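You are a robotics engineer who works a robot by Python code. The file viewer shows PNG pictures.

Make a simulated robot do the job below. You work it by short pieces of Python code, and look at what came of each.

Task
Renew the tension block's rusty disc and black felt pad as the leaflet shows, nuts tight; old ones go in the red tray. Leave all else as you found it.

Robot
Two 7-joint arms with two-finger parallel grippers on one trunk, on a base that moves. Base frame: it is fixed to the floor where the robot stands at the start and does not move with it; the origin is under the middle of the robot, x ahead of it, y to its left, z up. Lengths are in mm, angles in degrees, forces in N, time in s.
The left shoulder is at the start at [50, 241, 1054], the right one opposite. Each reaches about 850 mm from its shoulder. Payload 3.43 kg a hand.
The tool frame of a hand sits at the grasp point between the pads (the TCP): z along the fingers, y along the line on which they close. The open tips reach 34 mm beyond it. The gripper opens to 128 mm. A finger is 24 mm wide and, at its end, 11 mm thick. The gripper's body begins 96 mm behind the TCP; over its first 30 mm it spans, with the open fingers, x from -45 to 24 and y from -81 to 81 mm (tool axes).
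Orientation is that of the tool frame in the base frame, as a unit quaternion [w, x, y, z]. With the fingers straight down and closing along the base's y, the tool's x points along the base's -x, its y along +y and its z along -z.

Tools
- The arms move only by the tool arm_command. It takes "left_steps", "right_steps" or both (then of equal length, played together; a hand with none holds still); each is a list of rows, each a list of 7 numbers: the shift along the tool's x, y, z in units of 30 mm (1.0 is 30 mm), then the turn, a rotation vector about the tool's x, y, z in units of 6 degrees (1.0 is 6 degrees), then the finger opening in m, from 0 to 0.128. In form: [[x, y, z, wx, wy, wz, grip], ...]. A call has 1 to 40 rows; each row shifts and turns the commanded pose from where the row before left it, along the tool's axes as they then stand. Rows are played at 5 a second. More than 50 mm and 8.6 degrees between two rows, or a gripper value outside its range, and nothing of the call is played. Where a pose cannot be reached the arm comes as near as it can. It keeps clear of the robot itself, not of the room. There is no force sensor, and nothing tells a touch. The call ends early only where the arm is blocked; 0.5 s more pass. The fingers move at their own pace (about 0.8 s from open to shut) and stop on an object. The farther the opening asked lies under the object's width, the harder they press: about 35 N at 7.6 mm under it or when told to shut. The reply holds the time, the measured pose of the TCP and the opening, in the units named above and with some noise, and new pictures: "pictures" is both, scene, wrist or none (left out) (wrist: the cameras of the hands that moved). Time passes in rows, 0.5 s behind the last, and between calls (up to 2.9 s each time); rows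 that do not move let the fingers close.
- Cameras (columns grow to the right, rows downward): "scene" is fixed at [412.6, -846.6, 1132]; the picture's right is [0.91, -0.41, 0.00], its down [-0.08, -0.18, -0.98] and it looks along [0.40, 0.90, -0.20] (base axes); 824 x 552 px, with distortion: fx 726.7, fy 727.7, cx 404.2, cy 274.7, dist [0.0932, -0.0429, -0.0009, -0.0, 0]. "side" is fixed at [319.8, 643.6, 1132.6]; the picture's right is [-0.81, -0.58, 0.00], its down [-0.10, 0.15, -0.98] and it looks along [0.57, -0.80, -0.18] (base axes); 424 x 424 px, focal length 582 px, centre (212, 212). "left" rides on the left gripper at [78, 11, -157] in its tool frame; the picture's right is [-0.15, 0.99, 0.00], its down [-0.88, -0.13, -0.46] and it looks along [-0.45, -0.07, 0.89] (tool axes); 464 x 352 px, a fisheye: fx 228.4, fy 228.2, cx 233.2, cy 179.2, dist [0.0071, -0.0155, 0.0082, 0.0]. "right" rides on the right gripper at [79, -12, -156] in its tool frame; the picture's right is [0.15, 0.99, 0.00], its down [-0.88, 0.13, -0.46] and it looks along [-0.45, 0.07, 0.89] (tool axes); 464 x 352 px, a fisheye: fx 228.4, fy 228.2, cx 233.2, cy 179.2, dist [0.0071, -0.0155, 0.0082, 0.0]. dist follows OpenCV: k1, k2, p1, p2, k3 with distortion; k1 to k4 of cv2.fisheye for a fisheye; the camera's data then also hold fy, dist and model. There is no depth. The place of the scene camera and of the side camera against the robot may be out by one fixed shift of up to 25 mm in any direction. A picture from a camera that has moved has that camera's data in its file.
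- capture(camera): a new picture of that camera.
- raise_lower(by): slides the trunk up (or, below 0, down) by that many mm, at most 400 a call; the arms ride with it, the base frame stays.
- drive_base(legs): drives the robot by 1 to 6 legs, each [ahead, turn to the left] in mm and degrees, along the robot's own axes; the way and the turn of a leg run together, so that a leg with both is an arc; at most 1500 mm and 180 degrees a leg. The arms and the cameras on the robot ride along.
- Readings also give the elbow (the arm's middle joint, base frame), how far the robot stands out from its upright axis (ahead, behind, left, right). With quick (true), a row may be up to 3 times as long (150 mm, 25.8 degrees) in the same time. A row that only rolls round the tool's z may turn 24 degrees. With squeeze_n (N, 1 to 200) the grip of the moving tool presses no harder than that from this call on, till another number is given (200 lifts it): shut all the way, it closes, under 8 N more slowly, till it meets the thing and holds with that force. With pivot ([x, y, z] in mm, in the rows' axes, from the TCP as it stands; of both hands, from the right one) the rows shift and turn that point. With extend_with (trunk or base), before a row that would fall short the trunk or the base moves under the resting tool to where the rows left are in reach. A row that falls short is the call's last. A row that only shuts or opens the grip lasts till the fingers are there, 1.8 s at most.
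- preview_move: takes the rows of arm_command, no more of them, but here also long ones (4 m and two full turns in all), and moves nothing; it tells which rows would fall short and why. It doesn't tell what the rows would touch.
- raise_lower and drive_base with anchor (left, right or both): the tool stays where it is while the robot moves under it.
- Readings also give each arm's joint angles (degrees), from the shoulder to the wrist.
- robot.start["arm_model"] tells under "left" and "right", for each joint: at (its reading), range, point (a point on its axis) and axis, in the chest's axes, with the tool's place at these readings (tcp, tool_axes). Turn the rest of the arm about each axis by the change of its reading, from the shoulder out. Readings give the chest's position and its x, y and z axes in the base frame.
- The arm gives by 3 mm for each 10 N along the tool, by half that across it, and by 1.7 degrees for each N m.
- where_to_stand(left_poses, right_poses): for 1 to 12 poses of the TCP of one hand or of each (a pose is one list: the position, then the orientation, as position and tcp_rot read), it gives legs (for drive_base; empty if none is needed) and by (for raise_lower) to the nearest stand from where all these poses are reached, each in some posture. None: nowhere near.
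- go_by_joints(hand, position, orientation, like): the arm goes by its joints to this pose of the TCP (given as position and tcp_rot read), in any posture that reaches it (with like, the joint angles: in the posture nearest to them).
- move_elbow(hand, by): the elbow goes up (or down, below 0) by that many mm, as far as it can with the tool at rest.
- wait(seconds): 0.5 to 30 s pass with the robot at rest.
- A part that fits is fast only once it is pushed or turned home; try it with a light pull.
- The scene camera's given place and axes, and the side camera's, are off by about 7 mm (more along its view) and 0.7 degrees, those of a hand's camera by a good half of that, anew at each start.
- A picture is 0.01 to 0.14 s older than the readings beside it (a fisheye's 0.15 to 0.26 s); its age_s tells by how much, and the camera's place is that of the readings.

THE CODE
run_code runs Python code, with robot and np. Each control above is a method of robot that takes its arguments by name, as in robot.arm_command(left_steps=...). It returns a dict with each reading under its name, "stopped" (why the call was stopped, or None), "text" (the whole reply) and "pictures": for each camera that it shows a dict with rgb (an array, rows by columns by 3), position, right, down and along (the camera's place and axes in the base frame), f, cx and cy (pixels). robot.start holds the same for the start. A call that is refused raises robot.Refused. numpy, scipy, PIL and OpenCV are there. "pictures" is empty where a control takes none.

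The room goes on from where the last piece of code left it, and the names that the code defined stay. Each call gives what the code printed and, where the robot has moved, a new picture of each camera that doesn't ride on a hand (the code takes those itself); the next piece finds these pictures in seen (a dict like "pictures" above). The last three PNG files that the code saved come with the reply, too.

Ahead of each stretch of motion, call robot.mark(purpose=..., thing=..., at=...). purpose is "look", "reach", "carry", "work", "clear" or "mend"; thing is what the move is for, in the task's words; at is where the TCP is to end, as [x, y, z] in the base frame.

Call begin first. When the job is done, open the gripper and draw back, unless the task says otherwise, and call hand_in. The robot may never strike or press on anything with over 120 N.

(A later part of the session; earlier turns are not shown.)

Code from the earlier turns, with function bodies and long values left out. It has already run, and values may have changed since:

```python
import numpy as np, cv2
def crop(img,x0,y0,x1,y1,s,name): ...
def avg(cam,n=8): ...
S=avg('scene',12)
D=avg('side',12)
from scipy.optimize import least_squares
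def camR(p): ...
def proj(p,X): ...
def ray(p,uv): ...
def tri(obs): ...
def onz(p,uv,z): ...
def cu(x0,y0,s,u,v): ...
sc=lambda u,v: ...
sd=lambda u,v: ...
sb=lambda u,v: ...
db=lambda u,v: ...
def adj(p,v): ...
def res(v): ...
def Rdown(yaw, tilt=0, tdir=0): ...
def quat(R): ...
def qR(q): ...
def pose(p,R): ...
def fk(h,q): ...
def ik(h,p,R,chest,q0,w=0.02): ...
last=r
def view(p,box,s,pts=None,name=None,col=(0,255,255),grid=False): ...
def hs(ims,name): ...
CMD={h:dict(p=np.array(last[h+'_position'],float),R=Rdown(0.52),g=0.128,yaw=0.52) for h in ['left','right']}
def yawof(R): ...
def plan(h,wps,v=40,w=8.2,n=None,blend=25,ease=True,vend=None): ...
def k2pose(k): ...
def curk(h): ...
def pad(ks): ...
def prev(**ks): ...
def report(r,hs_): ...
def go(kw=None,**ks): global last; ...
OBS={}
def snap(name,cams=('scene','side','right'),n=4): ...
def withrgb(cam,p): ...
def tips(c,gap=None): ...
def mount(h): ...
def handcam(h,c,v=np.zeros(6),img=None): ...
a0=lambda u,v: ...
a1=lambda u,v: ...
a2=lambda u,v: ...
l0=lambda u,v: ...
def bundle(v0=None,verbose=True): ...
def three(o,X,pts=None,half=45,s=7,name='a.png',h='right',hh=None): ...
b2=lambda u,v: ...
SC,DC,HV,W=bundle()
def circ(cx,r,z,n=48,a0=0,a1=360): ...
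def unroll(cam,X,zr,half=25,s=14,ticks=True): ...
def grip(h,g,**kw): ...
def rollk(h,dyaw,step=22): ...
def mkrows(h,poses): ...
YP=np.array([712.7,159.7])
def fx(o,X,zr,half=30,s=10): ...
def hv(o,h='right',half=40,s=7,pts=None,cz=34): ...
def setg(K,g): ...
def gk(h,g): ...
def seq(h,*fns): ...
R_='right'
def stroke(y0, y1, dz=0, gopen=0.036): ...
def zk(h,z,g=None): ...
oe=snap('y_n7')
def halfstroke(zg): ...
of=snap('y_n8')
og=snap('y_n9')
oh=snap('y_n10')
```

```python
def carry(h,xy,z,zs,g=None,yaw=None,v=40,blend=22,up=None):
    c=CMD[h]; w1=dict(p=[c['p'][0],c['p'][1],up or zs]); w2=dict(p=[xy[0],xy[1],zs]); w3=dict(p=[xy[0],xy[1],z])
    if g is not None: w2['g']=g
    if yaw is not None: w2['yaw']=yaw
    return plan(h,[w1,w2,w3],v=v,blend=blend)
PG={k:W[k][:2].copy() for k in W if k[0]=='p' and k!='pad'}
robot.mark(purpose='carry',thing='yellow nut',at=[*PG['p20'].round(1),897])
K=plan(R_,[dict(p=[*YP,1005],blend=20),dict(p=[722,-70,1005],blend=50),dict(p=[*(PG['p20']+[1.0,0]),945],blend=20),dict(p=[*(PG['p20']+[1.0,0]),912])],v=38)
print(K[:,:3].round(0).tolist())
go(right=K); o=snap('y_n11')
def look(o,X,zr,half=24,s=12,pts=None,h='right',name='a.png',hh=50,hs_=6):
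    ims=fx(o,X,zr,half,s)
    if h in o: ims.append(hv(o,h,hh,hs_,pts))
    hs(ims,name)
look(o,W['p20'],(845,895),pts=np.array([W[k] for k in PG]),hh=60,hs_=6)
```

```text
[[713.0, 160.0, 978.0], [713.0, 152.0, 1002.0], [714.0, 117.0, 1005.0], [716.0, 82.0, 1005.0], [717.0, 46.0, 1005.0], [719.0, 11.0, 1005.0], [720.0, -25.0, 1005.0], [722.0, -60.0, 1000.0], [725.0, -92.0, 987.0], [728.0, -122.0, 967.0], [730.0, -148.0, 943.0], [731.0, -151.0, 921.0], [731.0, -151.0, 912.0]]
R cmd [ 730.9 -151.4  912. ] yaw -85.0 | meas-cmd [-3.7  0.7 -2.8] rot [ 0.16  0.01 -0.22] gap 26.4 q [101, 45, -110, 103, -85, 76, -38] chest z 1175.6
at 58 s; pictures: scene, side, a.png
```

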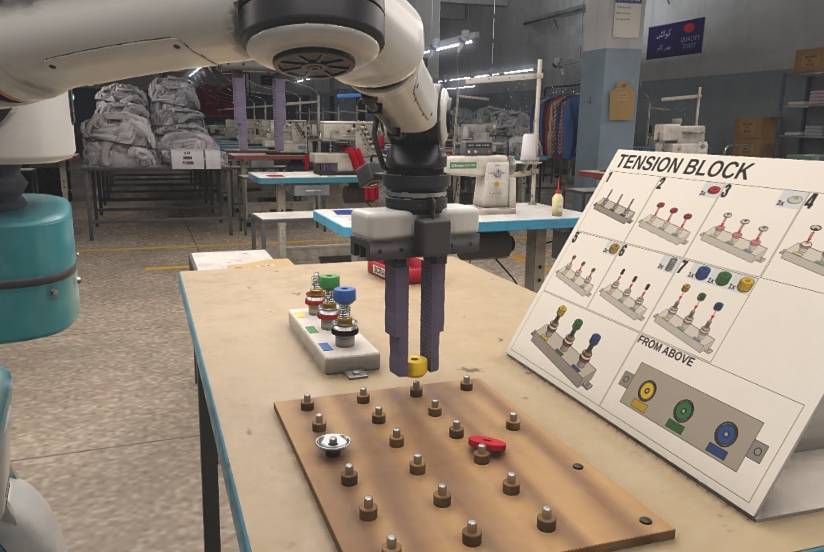

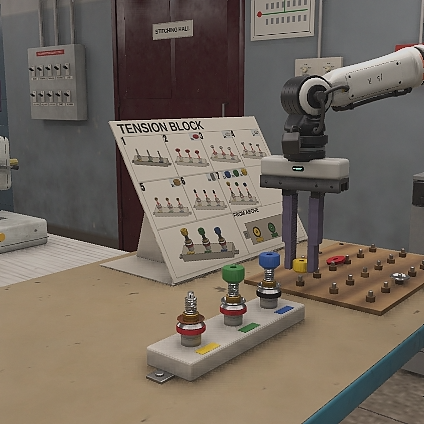

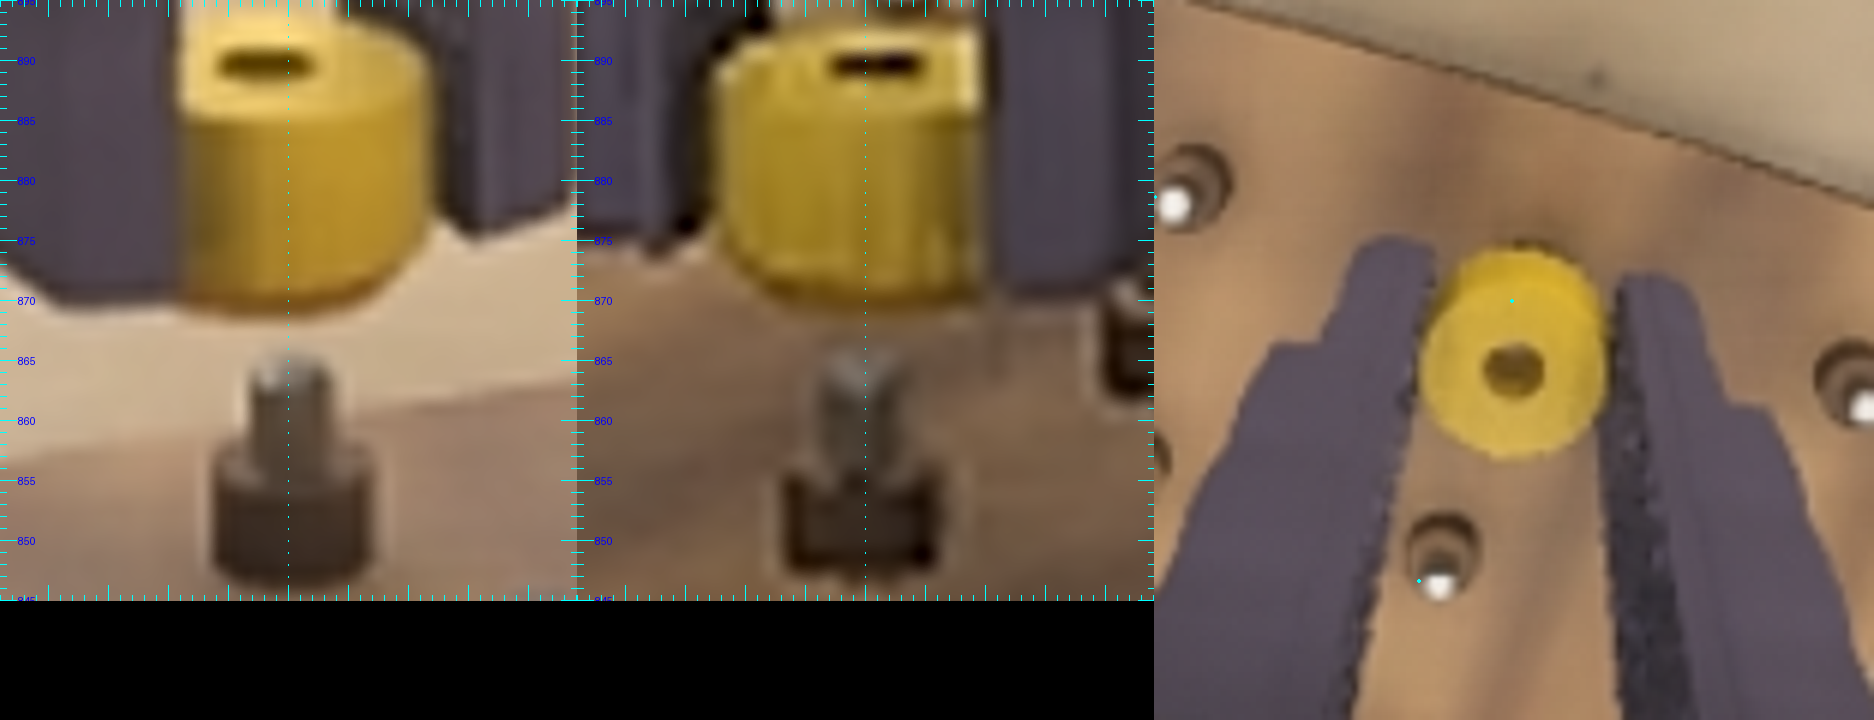

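```python
from scipy.ndimage import gaussian_filter1d, map_coordinates
def latdir(cam,X):
    d=np.array(X)[:2]-cam['position'][:2]; d=d/np.linalg.norm(d); return np.array([d[1],-d[0],0])
def samp(cam,Q):
    sh=Q.shape[:-1]; uv=proj(cam,Q.reshape(-1,3)).astype(np.float32)
    im=cam['rgb'].astype(np.float32)
    return np.stack([map_coordinates(im[...,i],[uv[:,1],uv[:,0]],order=3,mode='nearest') for i in range(3)],-1).reshape(*sh,3)
def edge1(prof,ts,sig=4):
    g=np.linalg.norm(gaussian_filter1d(prof,sig,axis=0,order=1,mode='nearest'),axis=-1); i=int(np.argmax(g[3:-3]))+3
    w=np.clip(g-0.6*g[i],0,None); a=i;b=i
    while a>0 and w[a-1]>0:a-=1
    while b<len(w)-1 and w[b+1]>0:b+=1
    return float((ts[a:b+1]*w[a:b+1]).sum()/w[a:b+1].sum()),float(g[i])
def sides(cam,X,z0,z1,ul,ur,win=2.5,nz=5):
    e=latdir(cam,X); ts=np.arange(-win,win+.01,.1); out=[]
    for u in (ul,ur):
        es=[]
        zz=np.linspace(z0,z1,nz+1)
        for a,b in zip(zz[:-1],zz[1:]):
            zs=np.linspace(a,b,7); Q=np.zeros((7,len(ts),3)); Q[...,:2]=np.array(X[:2])+(u+ts)[None,:,None]*e[:2]; Q[...,2]=zs[:,None]
            es.append(edge1(samp(cam,Q).mean(0),ts)[0])
        es=np.sort(es); out.append(es[1:-1].mean() if nz>=4 else es.mean())
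    return out
def solve2(cams,X,offs):
    A=np.array([latdir(c,X)[:2] for c in cams]); return np.array(X[:2])+np.linalg.solve(A,offs)
def cams2(o): return [withrgb(SC,o['scene']),withrgb(DC,o['side'])]
def axis(o,X,z0,z1,r,win=2.0,nz=1):
    cs=cams2(o); ss=[sides(c,X,z0,z1,-r,r,win,nz) for c in cs]
    return solve2(cs,X,[np.mean(s) for s in ss]),[round(2*r+s[1]-s[0],1) for s in ss]
def toplane(cam,X,Q):
    e=latdir(cam,X); n=np.array([-e[1],e[0],0]); d=Q-cam['position']; t=((np.r_[X[:2],0]-cam['position'])@n)/(d@n); Y=cam['position']+d*t[:,None]
    return (Y-np.r_[X[:2],0])@e,Y[:,2]
FS=np.array([(-11.5,0.3),(11.5,0.3),(11.5,8),(9.5,10.3),(-9.5,10.3),(-11.5,8)])
def fingers(o,h='right',p=None,zoff=(8,26),vis=False):
    c=o['cmd'][h]; g=o['read'][h+'_finger_gap']/2; p=np.array(o['read'][h+'_position'],float) if p is None else np.array(p,float); cs=cams2(o)
    for it in range(3):
        offs=[];dz=[];wd=[]
        for cam in cs:
            F=[np.array([p+c['R']@[x,s*(g+y),34] for x,y in FS]) for s in (-1,1)]
            uz=[toplane(cam,p,f) for f in F]; u=np.concatenate([a[0] for a in uz]); zt=p[2]-34
            s=sides(cam,p,zt+zoff[0],zt+zoff[1],u.min(),u.max(),2.5 if it==0 else 1.8); offs.append(np.mean(s)); wd.append(s[1]-s[0])
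            e=latdir(cam,p); ts=np.arange(-2.5,2.51,.1); zs=[]
            for uu,zz in uz:
                i=int(np.argmin(zz)); # lowest corner and its flat neighbour
                j=min([(i+1)%6,(i-1)%6],key=lambda j:abs((zz[j]-zz[i])/(abs(uu[j]-uu[i])+1e-6)) if abs(uu[j]-uu[i])>4 else 9)
                t=np.linspace(.15,.85,9); U=uu[i]+(uu[j]-uu[i])*t+offs[-1]; Z=zz[i]+(zz[j]-zz[i])*t
                Q=np.zeros((9,len(ts),3)); Q[...,:2]=p[:2]+U[:,None,None]*e[:2]; Q[...,2]=Z[:,None]+ts
                zs.append(edge1(samp(cam,Q).mean(0),ts)[0])
            dz+=zs
        p=np.r_[solve2(cs,p,offs),p[2]+np.median(dz)]
    if vis: print('  width err',np.round(wd,2),'dz spread',np.round(dz,2))
    return p
for nm in ['o1','o2','y_n0','y_n1','y_n2','y_n4','y_n6','y_n8','y_n9','y_n10','y_n11']:
    q=OBS[nm]; p=fingers(q,vis=True); print(nm,p.round(2),'-read',(p-q['read']['right_position']).round(2),'-cmd',(p-q['cmd']['right']['p']).round(2))
O0=dict(scene=S,side=D)
for k in ['p00','p10','p20','p01','p11','p21','p02','p22']:
    a,w=axis(O0,W[k],849.5,855,6.8); print(k,a.round(2),w,(a-W[k][:2]).round(2)); PG[k]=a
for k in ['ynut','bnut']:
    print(k,axis(O0,W[k],925,935,14,nz=1),axis(O0,W[k],866,874,12,nz=1))
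```

```text
width err [2.31 2.36] dz spread [-0.25  0.78 -0.17  0.21]
o1 [ 689.22  -19.68 1079.8 ] -read [0.62 0.82 0.2 ] -cmd [-0.78  0.32 -0.2 ]
  width err [1.82 2.59] dz spread [-0.05 -0.34  0.16  0.06]
o2 [712.03 159.95 994.34] -read [-0.27  1.95 -0.16] -cmd [-0.97  1.15 -0.66]
  width err [1.87 1.48] dz spread [ 1.22  0.43 -0.44 -0.5 ]
y_n0 [711.64 159.12 956.98] -read [0.84 0.42 1.48] -cmd [-1.06 -0.58 -1.02]
  width err [2.35 2.39] dz spread [ 0.48  0.23 -0.17 -0.34]
y_n1 [711.59 159.61 956.73] -read [0.99 1.01 1.43] -cmd [-1.11 -0.09 -1.27]
  width err [2.43 2.88] dz spread [ 0.03 -0.02 -0.14  0.34]
y_n2 [711.72 160.7  956.89] -read [ 0.32 -0.4   1.19] -cmd [-0.98  1.   -1.11]
  width err [2.28 1.54] dz spread [ 0.19 -0.18  0.76 -0.21]
y_n4 [711.86 159.94 960.74] -read [ 0.36 -0.36  0.64] -cmd [-0.84  0.24  0.74]
  width err [2.3  2.62] dz spread [ 0.03 -0.02 -0.03  0.06]
y_n6 [711.79 160.43 959.79] -read [0.49 0.23 1.19] -cmd [-0.91  0.73 -3.21]
  width err [2.36 2.7 ] dz spread [-0.01  0.   -0.01  0.44]
y_n8 [711.83 160.31 961.92] -read [0.63 0.31 0.52] -cmd [-0.87  0.61 -2.58]
  width err [2.36 1.45] dz spread [-0.12 -0.28  1.48  0.11]
y_n9 [711.79 159.97 962.61] -read [0.59 0.17 0.71] -cmd [-0.91  0.27 -1.89]
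  width err [2.04 2.67] dz spread [-0.32 -0.02  0.02  0.06]
y_n10 [711.14 159.53 965.  ] -read [ 1.04 -0.07  0.4 ] -cmd [-1.56 -0.17 -0.5 ]
  width err [2.39 2.1 ] dz spread [-0.02  0.2  -0.64  0.01]
y_n11 [ 728.13 -150.19  910.02] -read [0.93 0.51 0.82] -cmd [-2.78  1.21 -1.98]
p00 [ 610.91 -143.12] [np.float64(13.4), np.float64(13.1)] [-0.02 -0.34]
p10 [ 670.77 -146.8 ] [np.float64(13.4), np.float64(13.6)] [0.35 0.38]
p20 [ 730.27 -151.39] [np.float64(13.5), np.float64(13.2)] [0.37 0.01]
p01 [ 607.13 -197.35] [np.float64(13.4), np.float64(13.5)] [-0.01  0.41]
p11 [ 666.82 -202.05] [np.float64(13.5), np.float64(12.8)] [ 0.24 -0.34]
p21 [ 726.56 -205.93] [np.float64(13.8), np.float64(13.3)] [0.43 0.19]
p02 [ 603.26 -253.42] [np.float64(13.3), np.float64(14.0)] [-0.22 -1.13]
p22 [ 722.47 -261.2 ] [np.float64(13.9), np.float64(13.6)] [-0.05 -0.54]
ynut (array([711.85265136, 160.13452739]), [np.float64(27.7), np.float64(28.1)]) (array([711.67313628, 160.46842246]), [np.float64(22.9), np.float64(23.2)])
bnut (array([700.70055942,   0.90538149]), [np.float64(27.7), np.float64(28.0)]) (array([700.76904005,   0.83654854]), [np.float64(24.1), np.float64(23.8)])
at 58 s; pictures: none, as the robot has not moved
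```

```python
FS=np.array([(-12,0.3),(12,0.3),(12,9.3),(10,11.2),(-10,11.2),(-12,9.3)])
# regular grid for the pegs
ks=['p00','p10','p20','p01','p11','p21','p22']; A=np.array([[1,int(k[1]),int(k[2])] for k in ks]); G=np.linalg.lstsq(A,np.array([PG[k] for k in ks]),rcond=None)[0]
for i in range(4):
    for j in range(4): PG[f'p{i}{j}']=np.array([1,i,j])@G
print(G.round(2))
POST=dict(y=np.array([711.8,160.2]),b=np.array([700.75,0.87]))
cnt=[0]
def meas(h='right',cams=None,n=3,vis=False):
    cnt[0]+=1; o=snap(f'm{cnt[0]}',cams or ('scene','side',h),n)
    p=fingers(o,h,np.array(last[h+'_position'])+[.6,.3,.6],vis=vis); o['true']=p
    print(f'  m{cnt[0]} true',p.round(2),'-read',(p-last[h+'_position']).round(1),'-cmd',(p-CMD[h]['p']).round(1)); return o
def by(h,d,v=8,g=None,**k):
    w=dict(p=CMD[h]['p']+d)
    if g is not None:w['g']=g
    return plan(h,[w],v=v,**k)
p=fingers(OBS['y_n11'])
go(right=by(R_,np.r_[PG['p20']-p[:2],-3.5])); o=meas()
err=PG['p20']-o['true'][:2]; print('err',err.round(2))
if np.linalg.norm(err)<0.8:
    go(right=by(R_,np.r_[err,896.6-o['true'][2]],v=4)); o=meas()
look(o,np.r_[PG['p20'],0],(845,895),hh=50,hs_=6)
```

```text
[[ 611.   -142.78]
 [  59.68   -4.26]
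 [  -3.9   -54.86]]
R cmd [ 733.2 -152.6  908.5] yaw -85.0 | meas-cmd [-3.4 -0.6 -1.2] rot [ 0.16  0.01 -0.22] gap 26.4 q [101, 45, -110, 103, -85, 76, -38] chest z 1175.6
  m1 true [ 730.13 -151.54  907.43] -read [0.3 1.7 0.1] -cmd [-3.   1.  -1.1]
err [0.23 0.24]
R cmd [ 733.4 -152.3  897.7] yaw -85.0 | meas-cmd [-3.7 -0.3 -0.6] rot [ 0.16  0.01 -0.22] gap 26.4 q [101, 44, -112, 102, -85, 74, -38] chest z 1175.4
  m2 true [ 730.59 -151.23  897.81] -read [0.9 1.4 0.7] -cmd [-2.8  1.1  0.1]
at 59 s; pictures: scene, side, a.png
```

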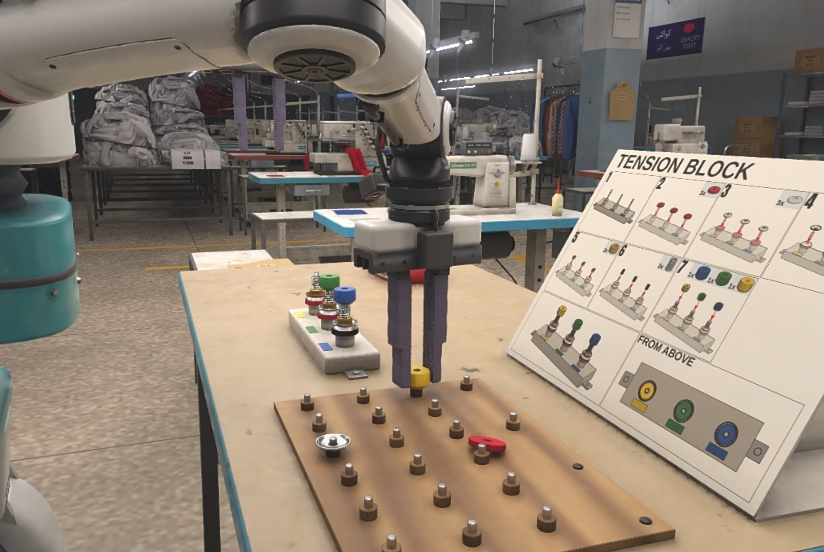

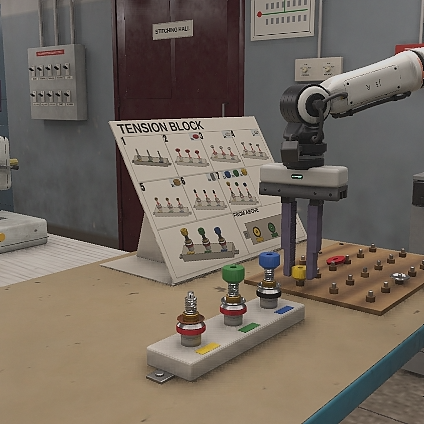

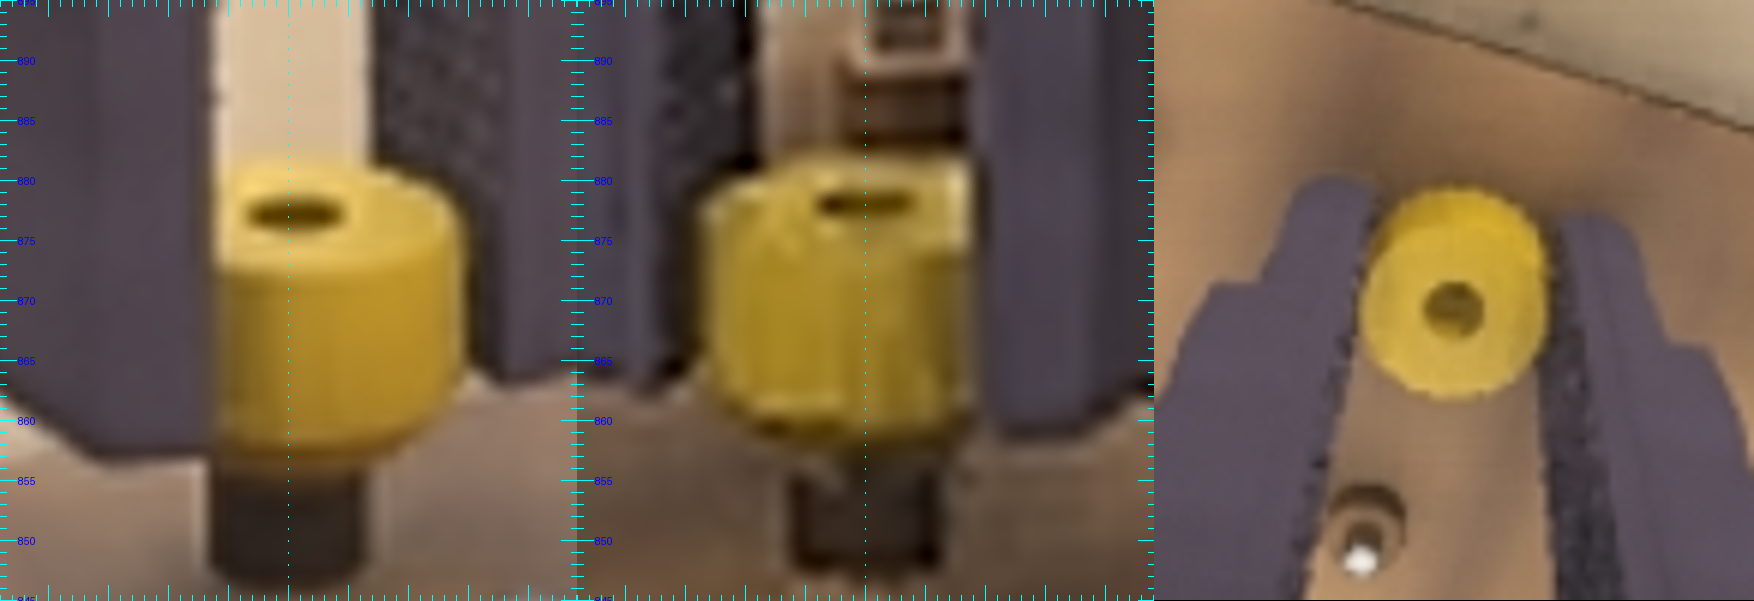

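```python
PARK={}
def hop(h,xy,z,zs,g=None,yaw=None,v=38,z1=None,z2=None):
    """up, over and down in one flowing path"""
    c=CMD[h]['p']; xy=np.array(xy,float); d=xy-c[:2]; L=np.linalg.norm(d); u=d/L
    w=[]
    z1=z1 or zs; z2=z2 or zs
    w.append(dict(p=[c[0],c[1],z1],blend=18))
    if z1<zs: w.append(dict(p=[*(c[:2]+u*min(70,L/2.5)),zs],blend=40))
    if z2<zs: w.append(dict(p=[*(xy-u*min(70,L/2.5)),zs],blend=40))
    e=dict(p=[*xy,z2],blend=18)
    if g is not None:e['g']=g
    if yaw is not None:e['yaw']=yaw
    w+=[e,dict(p=[*xy,z])]
    return plan(h,w,v=v)
go(right=seq(R_,lambda:by(R_,[0,0,-1.5]),lambda:gk(R_,CMD[R_]['g'])))
PARK['ynut']=dict(peg='p20',cmd=CMD[R_]['p'].copy())
robot.mark(purpose='clear',thing='yellow nut',at=CMD[R_]['p'].round(1).tolist())
grip(R_,0.038)
YC=np.array([713.1,160.0])
robot.mark(purpose='reach',thing='spring of the yellow post',at=[711.8,160.2,939])
K=hop(R_,YC,940.5,992,g=0.026,z1=945); print(K[:,[0,1,2,6]].round(3).tolist())
go(right=K); o=meas()
hs(fx(o,np.r_[POST['y'],0],(880,935),24,11)+[hv(o,'right',40,7),fx(o,np.r_[PG['p20'],0],(845,900),16,11)[0]],'a.png')
```

```text
R cmd [ 733.4 -152.3  896.2] yaw -85.0 | meas-cmd [-3.2  0.1 -2.6] rot [ 0.24  0.09 -0.22] gap 26.4 q [101, 44, -112, 102, -85, 74, -39] chest z 1175.4
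R cmd [ 733.4 -152.3  896.2] yaw -85.0 | meas-cmd [-3.1 -0.2 -2.5] rot [ 0.24  0.09 -0.22] gap 38.0 q [101, 44, -112, 102, -85, 74, -39] chest z 1175.4
[[733.377, -152.314, 909.397, 0.038], [733.279, -150.802, 937.593, 0.038], [731.584, -124.704, 963.578, 0.038], [729.466, -92.071, 982.357, 0.038], [727.097, -55.593, 991.386, 0.037], [724.65, -17.899, 992.0, 0.035], [722.202, 19.813, 992.0, 0.033], [719.753, 57.526, 992.0, 0.031], [717.305, 95.238, 992.0, 0.029], [714.856, 132.95, 992.0, 0.027], [713.101, 159.978, 974.512, 0.026], [713.1, 160.0, 949.948, 0.026], [713.1, 160.0, 940.5, 0.026]]
R cmd [713.1 160.  940.5] yaw -85.0 | meas-cmd [-1.4 -0.2 -0.9] rot [ 0.09 -0.24 -0.38] gap 25.5 q [100, -7, -104, 71, -76, 79, -19] chest z 1175.9
  m3 true [712.88 160.68 939.05] -read [ 1.2  0.9 -0.5] -cmd [-0.2  0.7 -1.4]
at 65 s; pictures: scene, side, a.png
```

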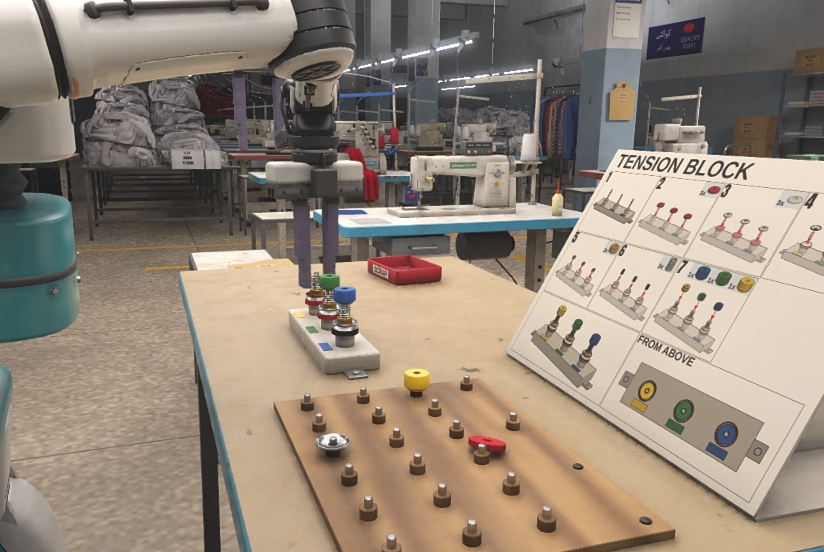

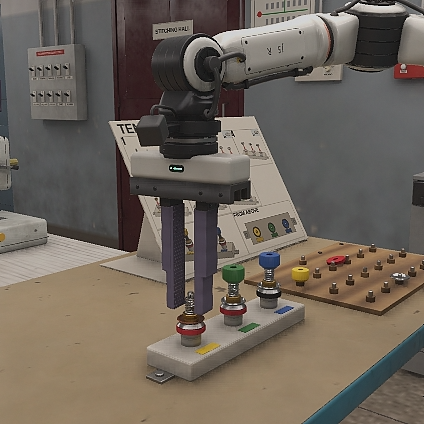

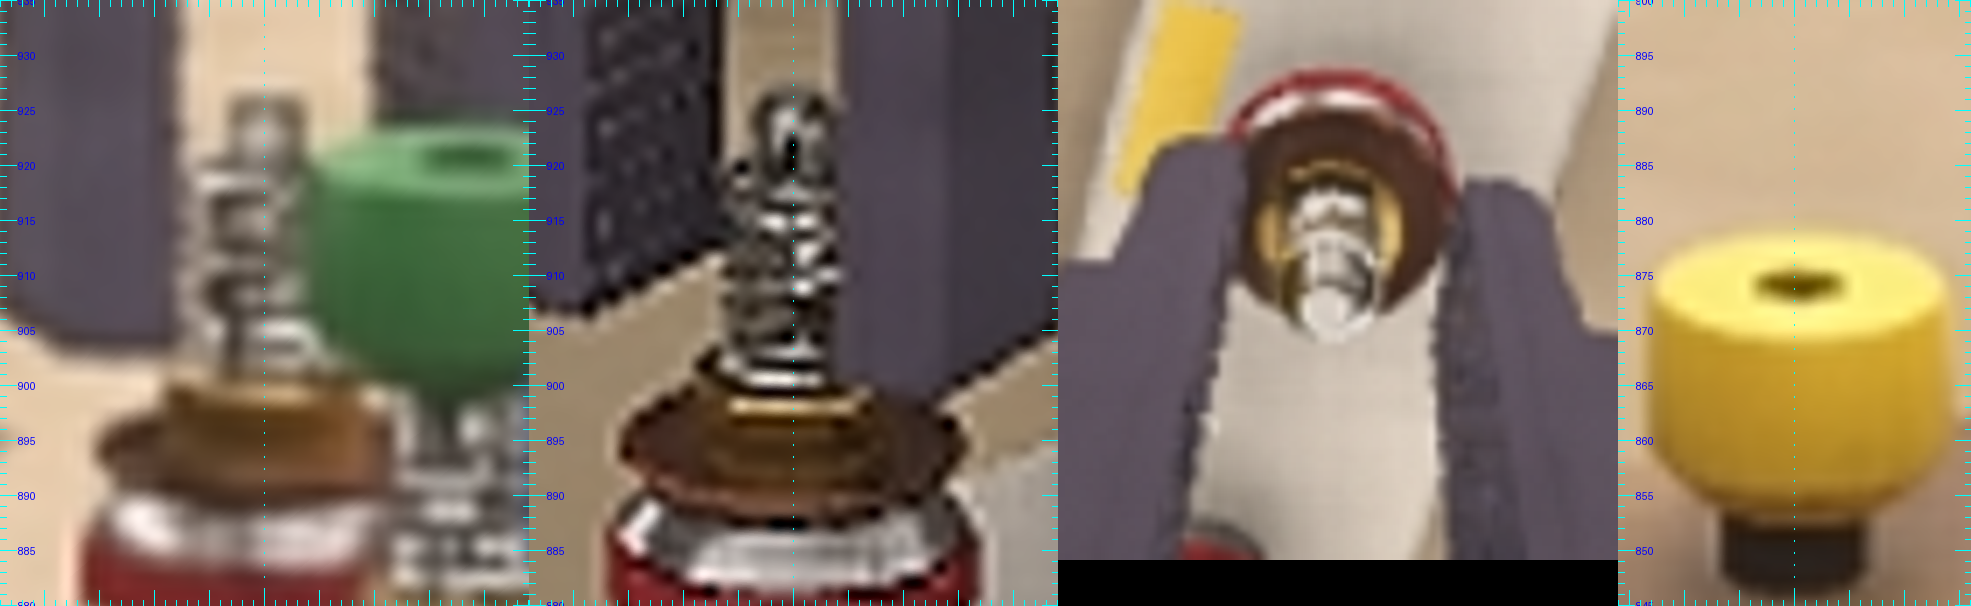

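```python
def centre_grip(h,xy,z=None,sq=12):
    t=OBS[f'm{cnt[0]}']['true']; d=np.r_[np.array(xy)-t[:2],0 if z is None else z-t[2]]
    K=gk(h,0.0)
    if np.linalg.norm(d)>0.45: K=seq(h,lambda:by(h,d),lambda:gk(h,0.0))
    return go(dict(squeeze_n=sq),**{h:K})
robot.mark(purpose='reach',thing='spring of the yellow post',at=[711.8,160.2,939])
centre_grip(R_,POST['y']); og=meas()
OFFP=np.array([2.8,-1.1])
robot.mark(purpose='carry',thing='spring of the yellow post',at=[*PG['p10'].round(1),894])
K=hop(R_,PG['p10']+OFFP,910,1000,z2=950); print(K[:,:3].round(0).tolist())
go(right=K); o=meas()
hs(fx(o,np.r_[PG['p10'],0],(845,900),22,11)+[hv(og,'right',30,8),hv(o,'right',30,8)],'a.png')
```

```text
R cmd [712.  159.5 940.5] yaw -85.0 | meas-cmd [-2.4  0.6 -2. ] rot [ 0.09 -0.24 -0.38] gap 13.3 q [100, -7, -104, 72, -76, 79, -18] chest z 1175.9
  m4 true [711.23 160.9  937.42] -read [ 1.6  0.8 -1.1] -cmd [-0.8  1.4 -3.1]
[[712.0, 160.0, 954.0], [712.0, 160.0, 982.0], [709.0, 133.0, 1000.0], [704.0, 96.0, 1000.0], [699.0, 59.0, 1000.0], [695.0, 22.0, 1000.0], [690.0, -16.0, 1000.0], [685.0, -53.0, 999.0], [681.0, -89.0, 990.0], [677.0, -121.0, 970.0], [674.0, -146.0, 944.0], [673.0, -148.0, 919.0], [673.0, -148.0, 910.0]]
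R cmd [ 673.5 -148.1  910. ] yaw -85.0 | meas-cmd [-3.5  1.1 -2.7] rot [-0.16 -0.01 -0.38] gap 13.3 q [105, 50, -113, 117, -87, 75, -29] chest z 1172.1
  m5 true [ 671.01 -146.54  908.56] -read [1.  0.5 1.3] -cmd [-2.5  1.6 -1.4]
at 70 s; pictures: scene, side, a.png
```

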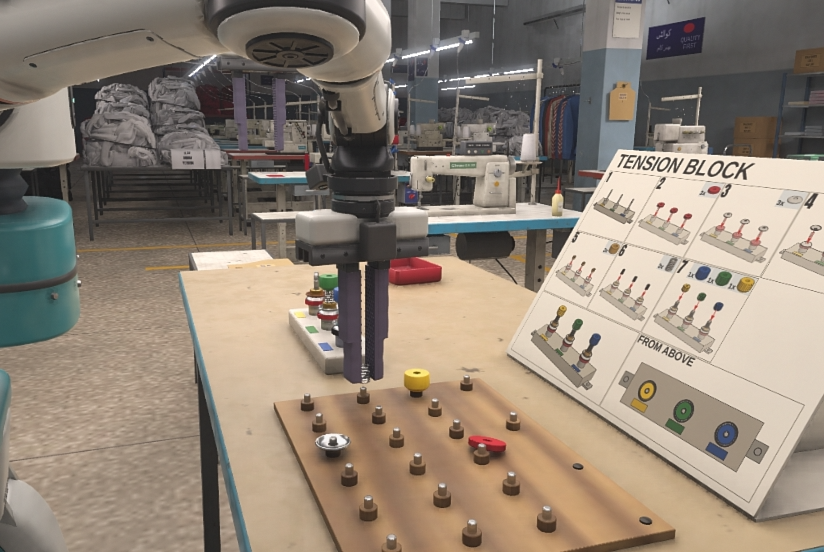

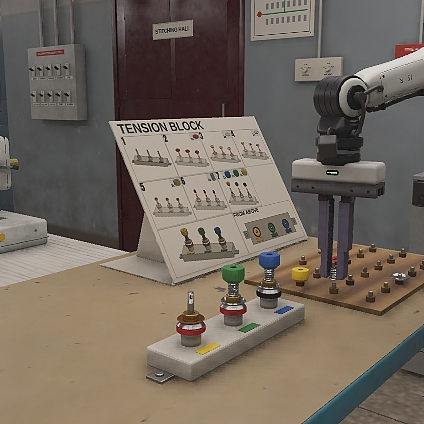

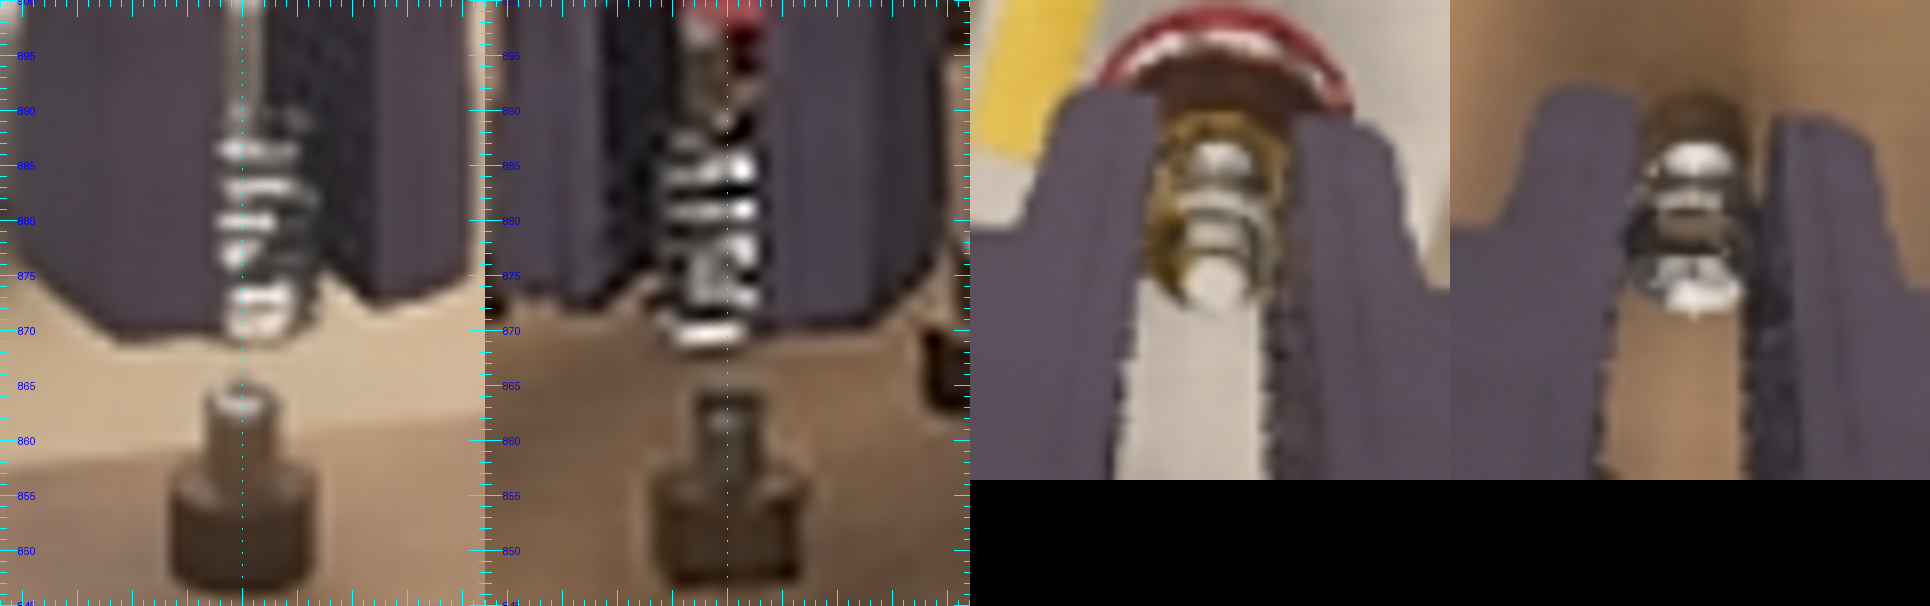

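```python
t=o['true']
go(right=by(R_,[-0.3,0,894.0-t[2]],v=5)); o=meas()
print('z err',o['true'][2]-894)
if o['true'][2]<895.3:
    PARK['yspring']=dict(peg='p10',true=o['true'].copy(),cmd=CMD[R_]['p'].copy())
    robot.mark(purpose='clear',thing='spring of the yellow post',at=o['true'].round(1).tolist())
    grip(R_,0.026)
    YC=np.array([712.2,159.5])
    robot.mark(purpose='reach',thing='brass cup of the yellow post',at=[711.8,160.2,930.5])
    go(right=hop(R_,YC,933,992,g=0.028,z1=945)); o2=meas(vis=True)
    hs([fx(o,np.r_[PG['p10'],0],(845,900),16,11)[0],fx(o2,np.r_[PG['p10'],0],(845,900),16,11)[0]]+fx(o2,np.r_[POST['y'],0],(875,930),22,11)+[hv(o2,'right',30,7)],'a.png')
```

```text
R cmd [ 673.2 -148.1  895.4] yaw -85.0 | meas-cmd [-3.6 -0.9 -1.2] rot [-0.08 -0.08 -0.38] gap 13.3 q [103, 50, -114, 116, -88, 74, -29] chest z 1172.1
  m6 true [ 671.46 -147.83  896.17] -read [1.9 1.2 2. ] -cmd [-1.7  0.3  0.7]
z err 2.1713633773074434
at 71 s; pictures: scene, side
```

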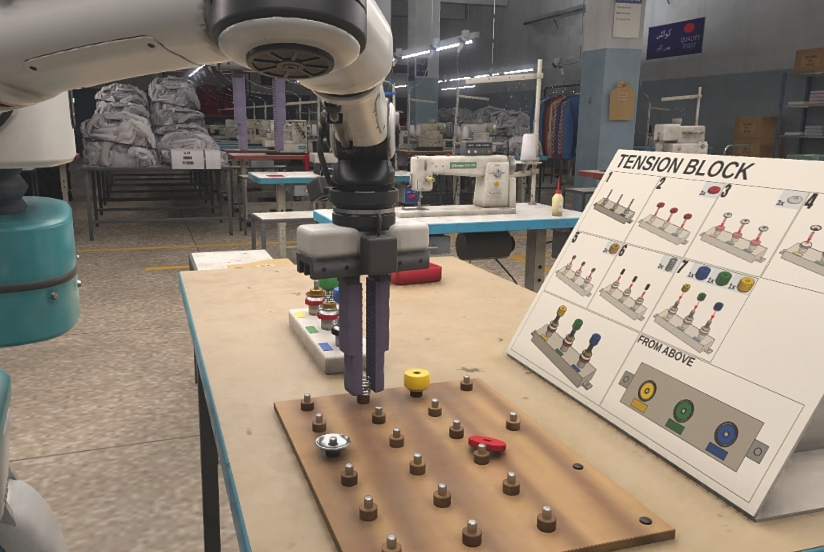

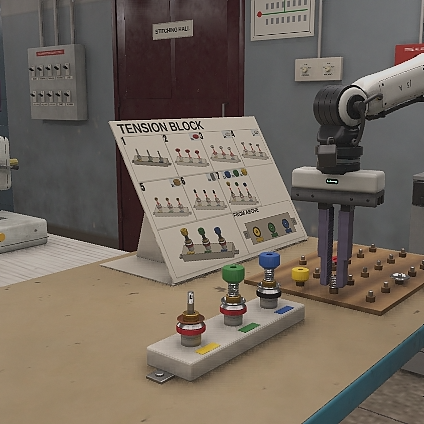

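```python
print(fingers(o,vis=True))
hs(fx(o,np.r_[PG['p10'],0],(843,888),22,14)+[hv(o,'right',30,8)],'a.png')
```

```text
width err [0.66 1.02] dz spread [ 0.18 -0.82  0.65 -1.32]
[ 671.44355009 -147.83400227  896.31350708]
at 71 s; pictures: a.png
```

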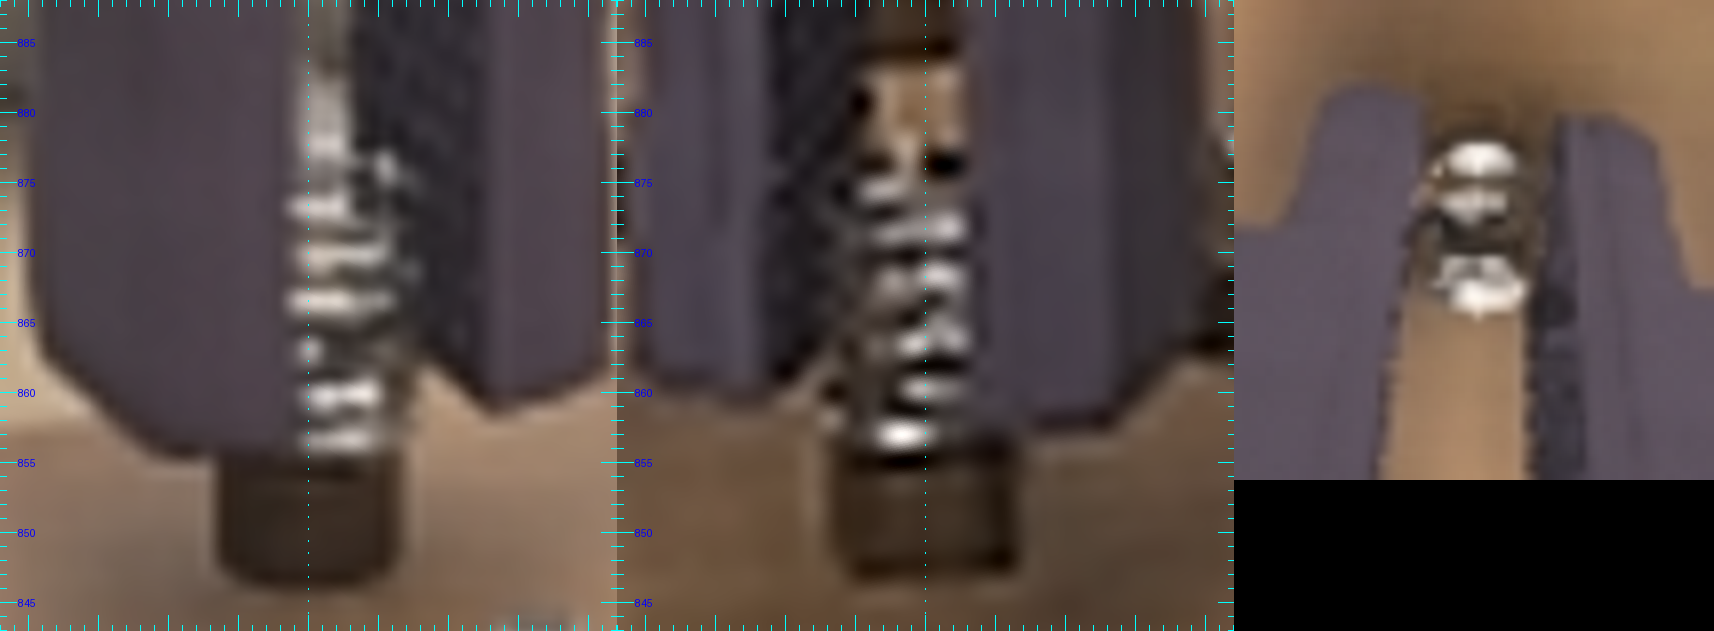

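```python
def purple(c): return (c[...,2]-c[...,1]>2)&(c[...,0]-c[...,1]>-3)&(c.sum(-1)<420)
def rmean(v,w,tol=.6):
    v=np.array(v);w=np.array(w)
    if len(v)==0: return 0.,0.
    sc=[(w*(np.abs(v-x)<tol)).sum() for x in v]; m=v[int(np.argmax(sc))]
    for i in range(3): k=np.abs(v-m)<tol*1.3; m=(v[k]*w[k]).sum()/w[k].sum()
    return m,w[k].sum()
def fingers(o,h='right',p=None,zoff=(4,30),vis=False):
    c=o['cmd'][h]; g=o['read'][h+'_finger_gap']/2; p=np.array(o['read'][h+'_position'],float)+[.7,.5,.6] if p is None else np.array(p,float); cs=cams2(o)
    for it in range(3):
        offs=[];dz=[];wz=[];wd=[]; win=3.0 if it==0 else 2.0; ts=np.arange(-win,win+.01,.1)
        for cam in cs:
            F=[np.array([p+c['R']@[x,s*(g+y),34] for x,y in FS]) for s in (-1,1)]
            uz=[toplane(cam,p,f) for f in F]; u=np.concatenate([a[0] for a in uz]); zt=p[2]-34; e=latdir(cam,p); ss=[]
            for ue,sg in ((u.min(),-1),(u.max(),1)):
                vs=[];ws=[]
                for z in np.arange(zt+zoff[0]+4,zt+zoff[1],3):
                    Q=np.zeros((5,len(ts),3)); Q[...,:2]=p[:2]+(ue+ts)[None,:,None]*e[:2]; Q[...,2]=(z+np.linspace(-1.5,1.5,5))[:,None]
                    pr=samp(cam,Q).mean(0); t,gm=edge1(pr,ts)
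                    if not purple(pr[-1 if sg>0 else 0]): vs.append(t);ws.append(min(gm,3.))
                ss.append(rmean(vs,ws)[0])
            offs.append(np.mean(ss)); wd.append(ss[1]-ss[0]); vs=[];ws=[]
            def env(U):
                z=np.full(len(U),np.inf)
                for uu,zz in uz:
                    for i in range(6):
                        j=(i+1)%6; t=(U-uu[i])/(uu[j]-uu[i]+1e-9); k=(t>=0)&(t<=1); z[k]=np.minimum(z[k],zz[i]+t[k]*(zz[j]-zz[i]))
                return z
            for uu,zz in uz:
                for uc in np.arange(uu.min()+3,uu.max()-2.9,1.5):
                    U=uc+np.linspace(-1,1,3); Z=env(U)
                    if np.ptp(Z)>1.3: continue
                    Q=np.zeros((3,len(ts),3)); Q[...,:2]=p[:2]+(U+offs[-1])[:,None,None]*e[:2]; Q[...,2]=Z[:,None]+ts
                    pr=samp(cam,Q).mean(0); t,gm=edge1(pr,ts)
                    if not purple(pr[0]) and pr[-1].sum()<330 and pr[0].sum()>pr[-1].sum(): vs.append(t);ws.append(min(gm,5.))
            m,w=rmean(vs,ws); dz.append(m); wz.append(w+1e-3)
        p=np.r_[solve2(cs,p,offs),p[2]+np.average(dz,weights=wz)]
    if vis: print('  width err',np.round(wd,2),'dz',np.round(dz,2),np.round(wz))
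    return p
for nm in ['y_n2','y_n11','m1','m2','m3','m4','m5','m6']:
    q=OBS[nm]; p=fingers(q,vis=True); print(nm,p.round(2),'-read',(p-q['read']['right_position']).round(2),'-cmd',(p-q['cmd']['right']['p']).round(2))
go(right=seq(R_,lambda:by(R_,[-0.6,0.5,-1.2]),lambda:gk(R_,0.0)))
PARK['yspring']=dict(peg='p10',cmd=CMD[R_]['p'].copy())
robot.mark(purpose='clear',thing='spring of the yellow post',at=[670.7,-147,894])
grip(R_,0.026)
YC=np.array([712.4,159.4])
robot.mark(purpose='reach',thing='brass cup of the yellow post',at=[711.8,160.2,930.5])
go(right=hop(R_,YC,933,992,g=0.028,z1=945)); o2=meas(vis=True)
hs([fx(o2,np.r_[PG['p10'],0],(845,900),16,11)[0]]+fx(o2,np.r_[POST['y'],0],(875,930),26,11)+[hv(o2,'right',30,7)],'a.png')
```

```text
width err [0.94 1.35] dz [-0.19  0.06] [30. 86.]
y_n2 [711.79 160.55 957.43] -read [ 0.39 -0.55  1.73] -cmd [-0.91  0.85 -0.57]
  width err [0.63 0.67] dz [ 0.12 -0.2 ] [62. 46.]
y_n11 [ 728.13 -150.03  910.21] -read [0.93 0.67 1.01] -cmd [-2.78  1.37 -1.79]
  width err [0.44 0.62] dz [-0.    0.01] [60. 51.]
m1 [ 730.14 -151.48  907.5 ] -read [0.34 1.72 0.2 ] -cmd [-3.01  1.07 -1.  ]
  width err [ 0.45 -0.28] dz [ 0.07 -0.07] [60. 50.]
m2 [ 730.51 -151.36  898.01] -read [0.81 1.24 0.91] -cmd [-2.87  0.96  0.34]
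  width err [0.6  1.16] dz [-0.18  0.09] [45. 80.]
m3 [713.07 160.43 940.64] -read [1.37 0.63 1.04] -cmd [-0.03  0.43  0.14]
  width err [0.47 0.96] dz [-0.06 -0.01] [45. 73.]
m4 [711.16 160.86 939.74] -read [1.56 0.76 1.24] -cmd [-0.86  1.33 -0.76]
  width err [0.68 0.74] dz [ 0.25 -0.2 ] [45. 55.]
m5 [ 670.97 -146.79  908.61] -read [0.97 0.21 1.31] -cmd [-2.51  1.35 -1.39]
  width err [1.12 1.03] dz [ 0.02 -0.01] [35. 36.]
m6 [ 671.35 -147.48  895.68] -read [1.75 1.52 1.48] -cmd [-1.83  0.66  0.24]
R cmd [ 672.6 -147.6  894.2] yaw -85.0 | meas-cmd [-2.5 -0.6 -1. ] rot [-0.08 -0.08 -0.38] gap 13.3 q [103, 50, -114, 117, -89, 74, -29] chest z 1172.1
R cmd [ 672.6 -147.6  894.2] yaw -85.0 | meas-cmd [-2.6 -0.5 -1. ] rot [-0.08 -0.08 -0.38] gap 26.2 q [103, 50, -114, 117, -89, 74, -29] chest z 1172.1
R cmd [712.4 159.4 933. ] yaw -85.0 | meas-cmd [-2.4 -0.6 -1.8] rot [-0.08 -0.08  0.11] gap 27.4 q [100, -7, -105, 72, -75, 78, -19] chest z 1173.9
  width err [0.62 0.87] dz [0.07 0.11] [59. 82.]
  m7 true [711.07 158.69 932.45] -read [ 1.1 -0.1  1.3] -cmd [-1.3 -0.7 -0.5]
at 76 s; pictures: scene, side, a.png
```

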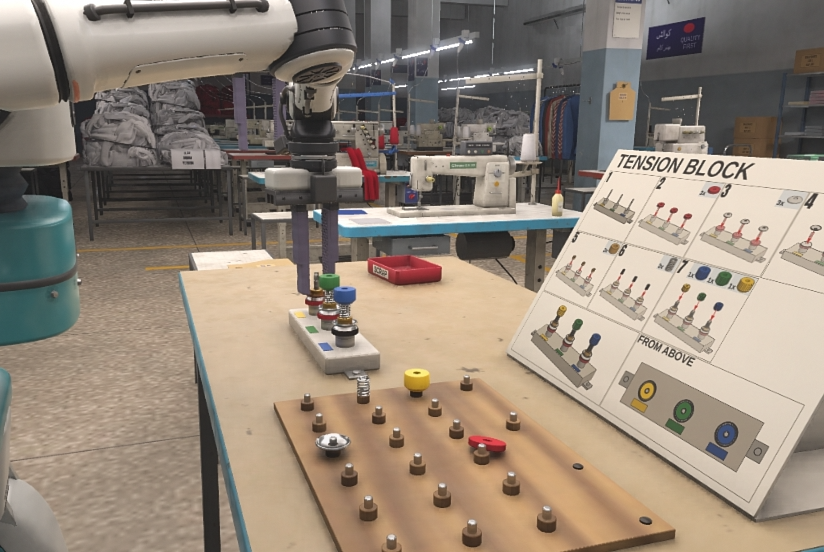

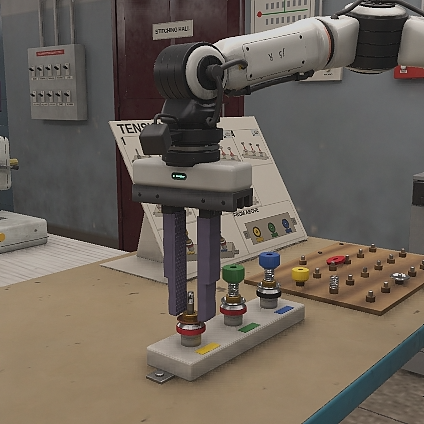

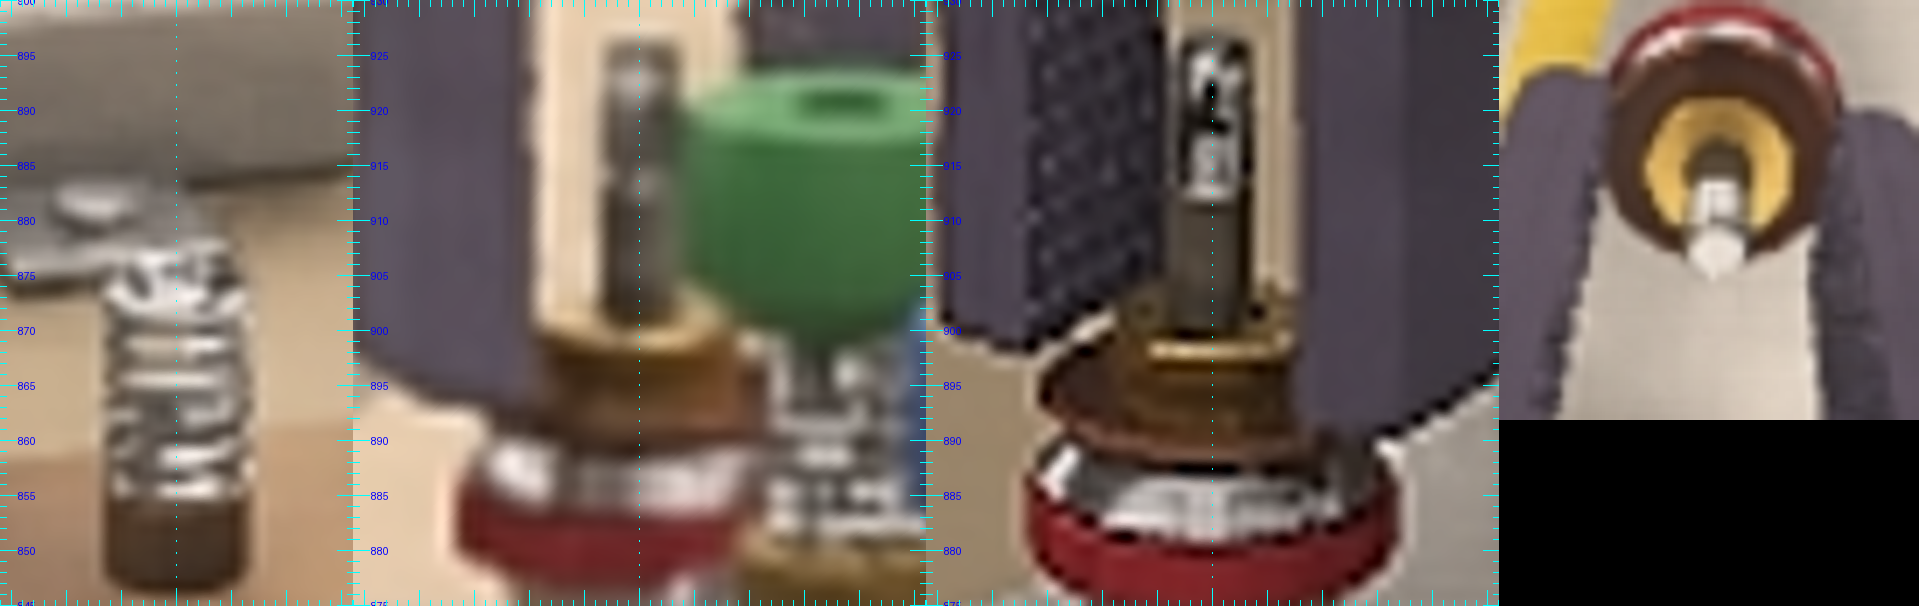

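```python
IDC=dict(p=np.zeros(3),R=np.eye(3))
def circfit(o,r,zt,h='right',c0=(0,0),arcs=((-50,50),(130,230)),win=2.0,fitr=False,draw=None):
    cam=handcam(h,IDC,HV[h],o[h]); c=np.array(c0,float); an=np.radians(np.concatenate([np.arange(a,b+1,6) for a,b in arcs])); N=np.c_[np.cos(an),np.sin(an)]
    for it in range(3):
        ts=np.arange(-win,win+.01,.1); es=[];ws=[]
        for a in an:
            aa=a+np.radians([-3,0,3]); Q=np.zeros((3,len(ts),3)); Q[...,0]=c[0]+np.cos(aa)[:,None]*(r+ts); Q[...,1]=c[1]+np.sin(aa)[:,None]*(r+ts); Q[...,2]=zt
            t,g=edge1(samp(cam,Q).mean(0),ts); es.append(t);ws.append(min(g,4))
        es=np.array(es);ws=np.sqrt(np.array(ws)/4); A=np.c_[N,np.ones(len(N))] if fitr else N
        s=least_squares(lambda v:(A@v-es)*ws,np.zeros(A.shape[1]),loss='cauchy',f_scale=.25).x
        c=c+s[:2]; r=r+(s[2] if fitr else 0); win=max(1.3,win*.8)
    return c.round(2),round(float(r),2),round(float(np.median(np.abs(A@s-es))),2)
for nm,top in [('y_n1',937.4),('y_n2',938.0),('y_n4',939.6),('y_n6',940.2),('y_n8',941.3)]:
    q=OBS[nm]; z=fingers(q)[2]-top; print(nm,round(z,1),circfit(q,4.4,z,arcs=((60,300),),fitr=True),circfit(q,13.8,z,arcs=((110,250),),fitr=False))
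print('cup',circfit(o2,9,o2['true'][2]-901.3,arcs=((-120,120),),fitr=True,c0=(1,0.5)), 'post in tool',(CMD[R_]['R'].T@(np.r_[POST['y'],0]-o2['true']))[:2].round(2))
robot.mark(purpose='reach',thing='brass cup of the yellow post',at=[711.8,160.2,930.5])
centre_grip(R_,POST['y'],930.6); og=meas(vis=True)
print('cup',circfit(og,9,og['true'][2]-901.3,arcs=((-60,60),(130,230)),fitr=True))
hs(fx(og,np.r_[POST['y'],0],(875,930),26,11)+[hv(og,'right',30,7)],'a.png')
```

```text
y_n1 19.6 (array([ 0.01, -0.01]), 4.26, 0.09) (array([ 0.77, -0.01]), 13.8, 0.07)
y_n2 19.4 (array([ 0.08, -0.06]), 4.26, 0.07) (array([ 0.73, -0.03]), 13.8, 0.13)
y_n4 21.3 (array([ 0.3 , -0.06]), 4.17, 0.1) (array([ 1.12, -0.1 ]), 13.8, 0.16)
y_n6 19.9 (array([ 0.25, -0.16]), 4.32, 0.07) (array([ 0.77, -0.25]), 13.8, 0.09)
y_n8 21.1 (array([ 0.19, -0.04]), 4.2, 0.05) (array([ 0.94, -0.05]), 13.8, 0.12)
cup (array([3.15, 0.46]), 9.18, 0.13) post in tool [1.44 0.86]
R cmd [713.1 160.9 931.1] yaw -85.0 | meas-cmd [-1.6 -2.1 -1.5] rot [-0.08 -0.08 -0.54] gap 18.3 q [100, -7, -105, 71, -75, 78, -19] chest z 1173.9
  width err [0.4  1.02] dz [-1.35  1.31] [36. 40.]
  m8 true [711.67 160.75 929.21] -read [ 0.2  1.9 -0.4] -cmd [-1.5 -0.2 -1.9]
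cup (array([ 1.19, -0.45]), 9.55, 0.21)
at 77 s; pictures: scene, side, a.png
```

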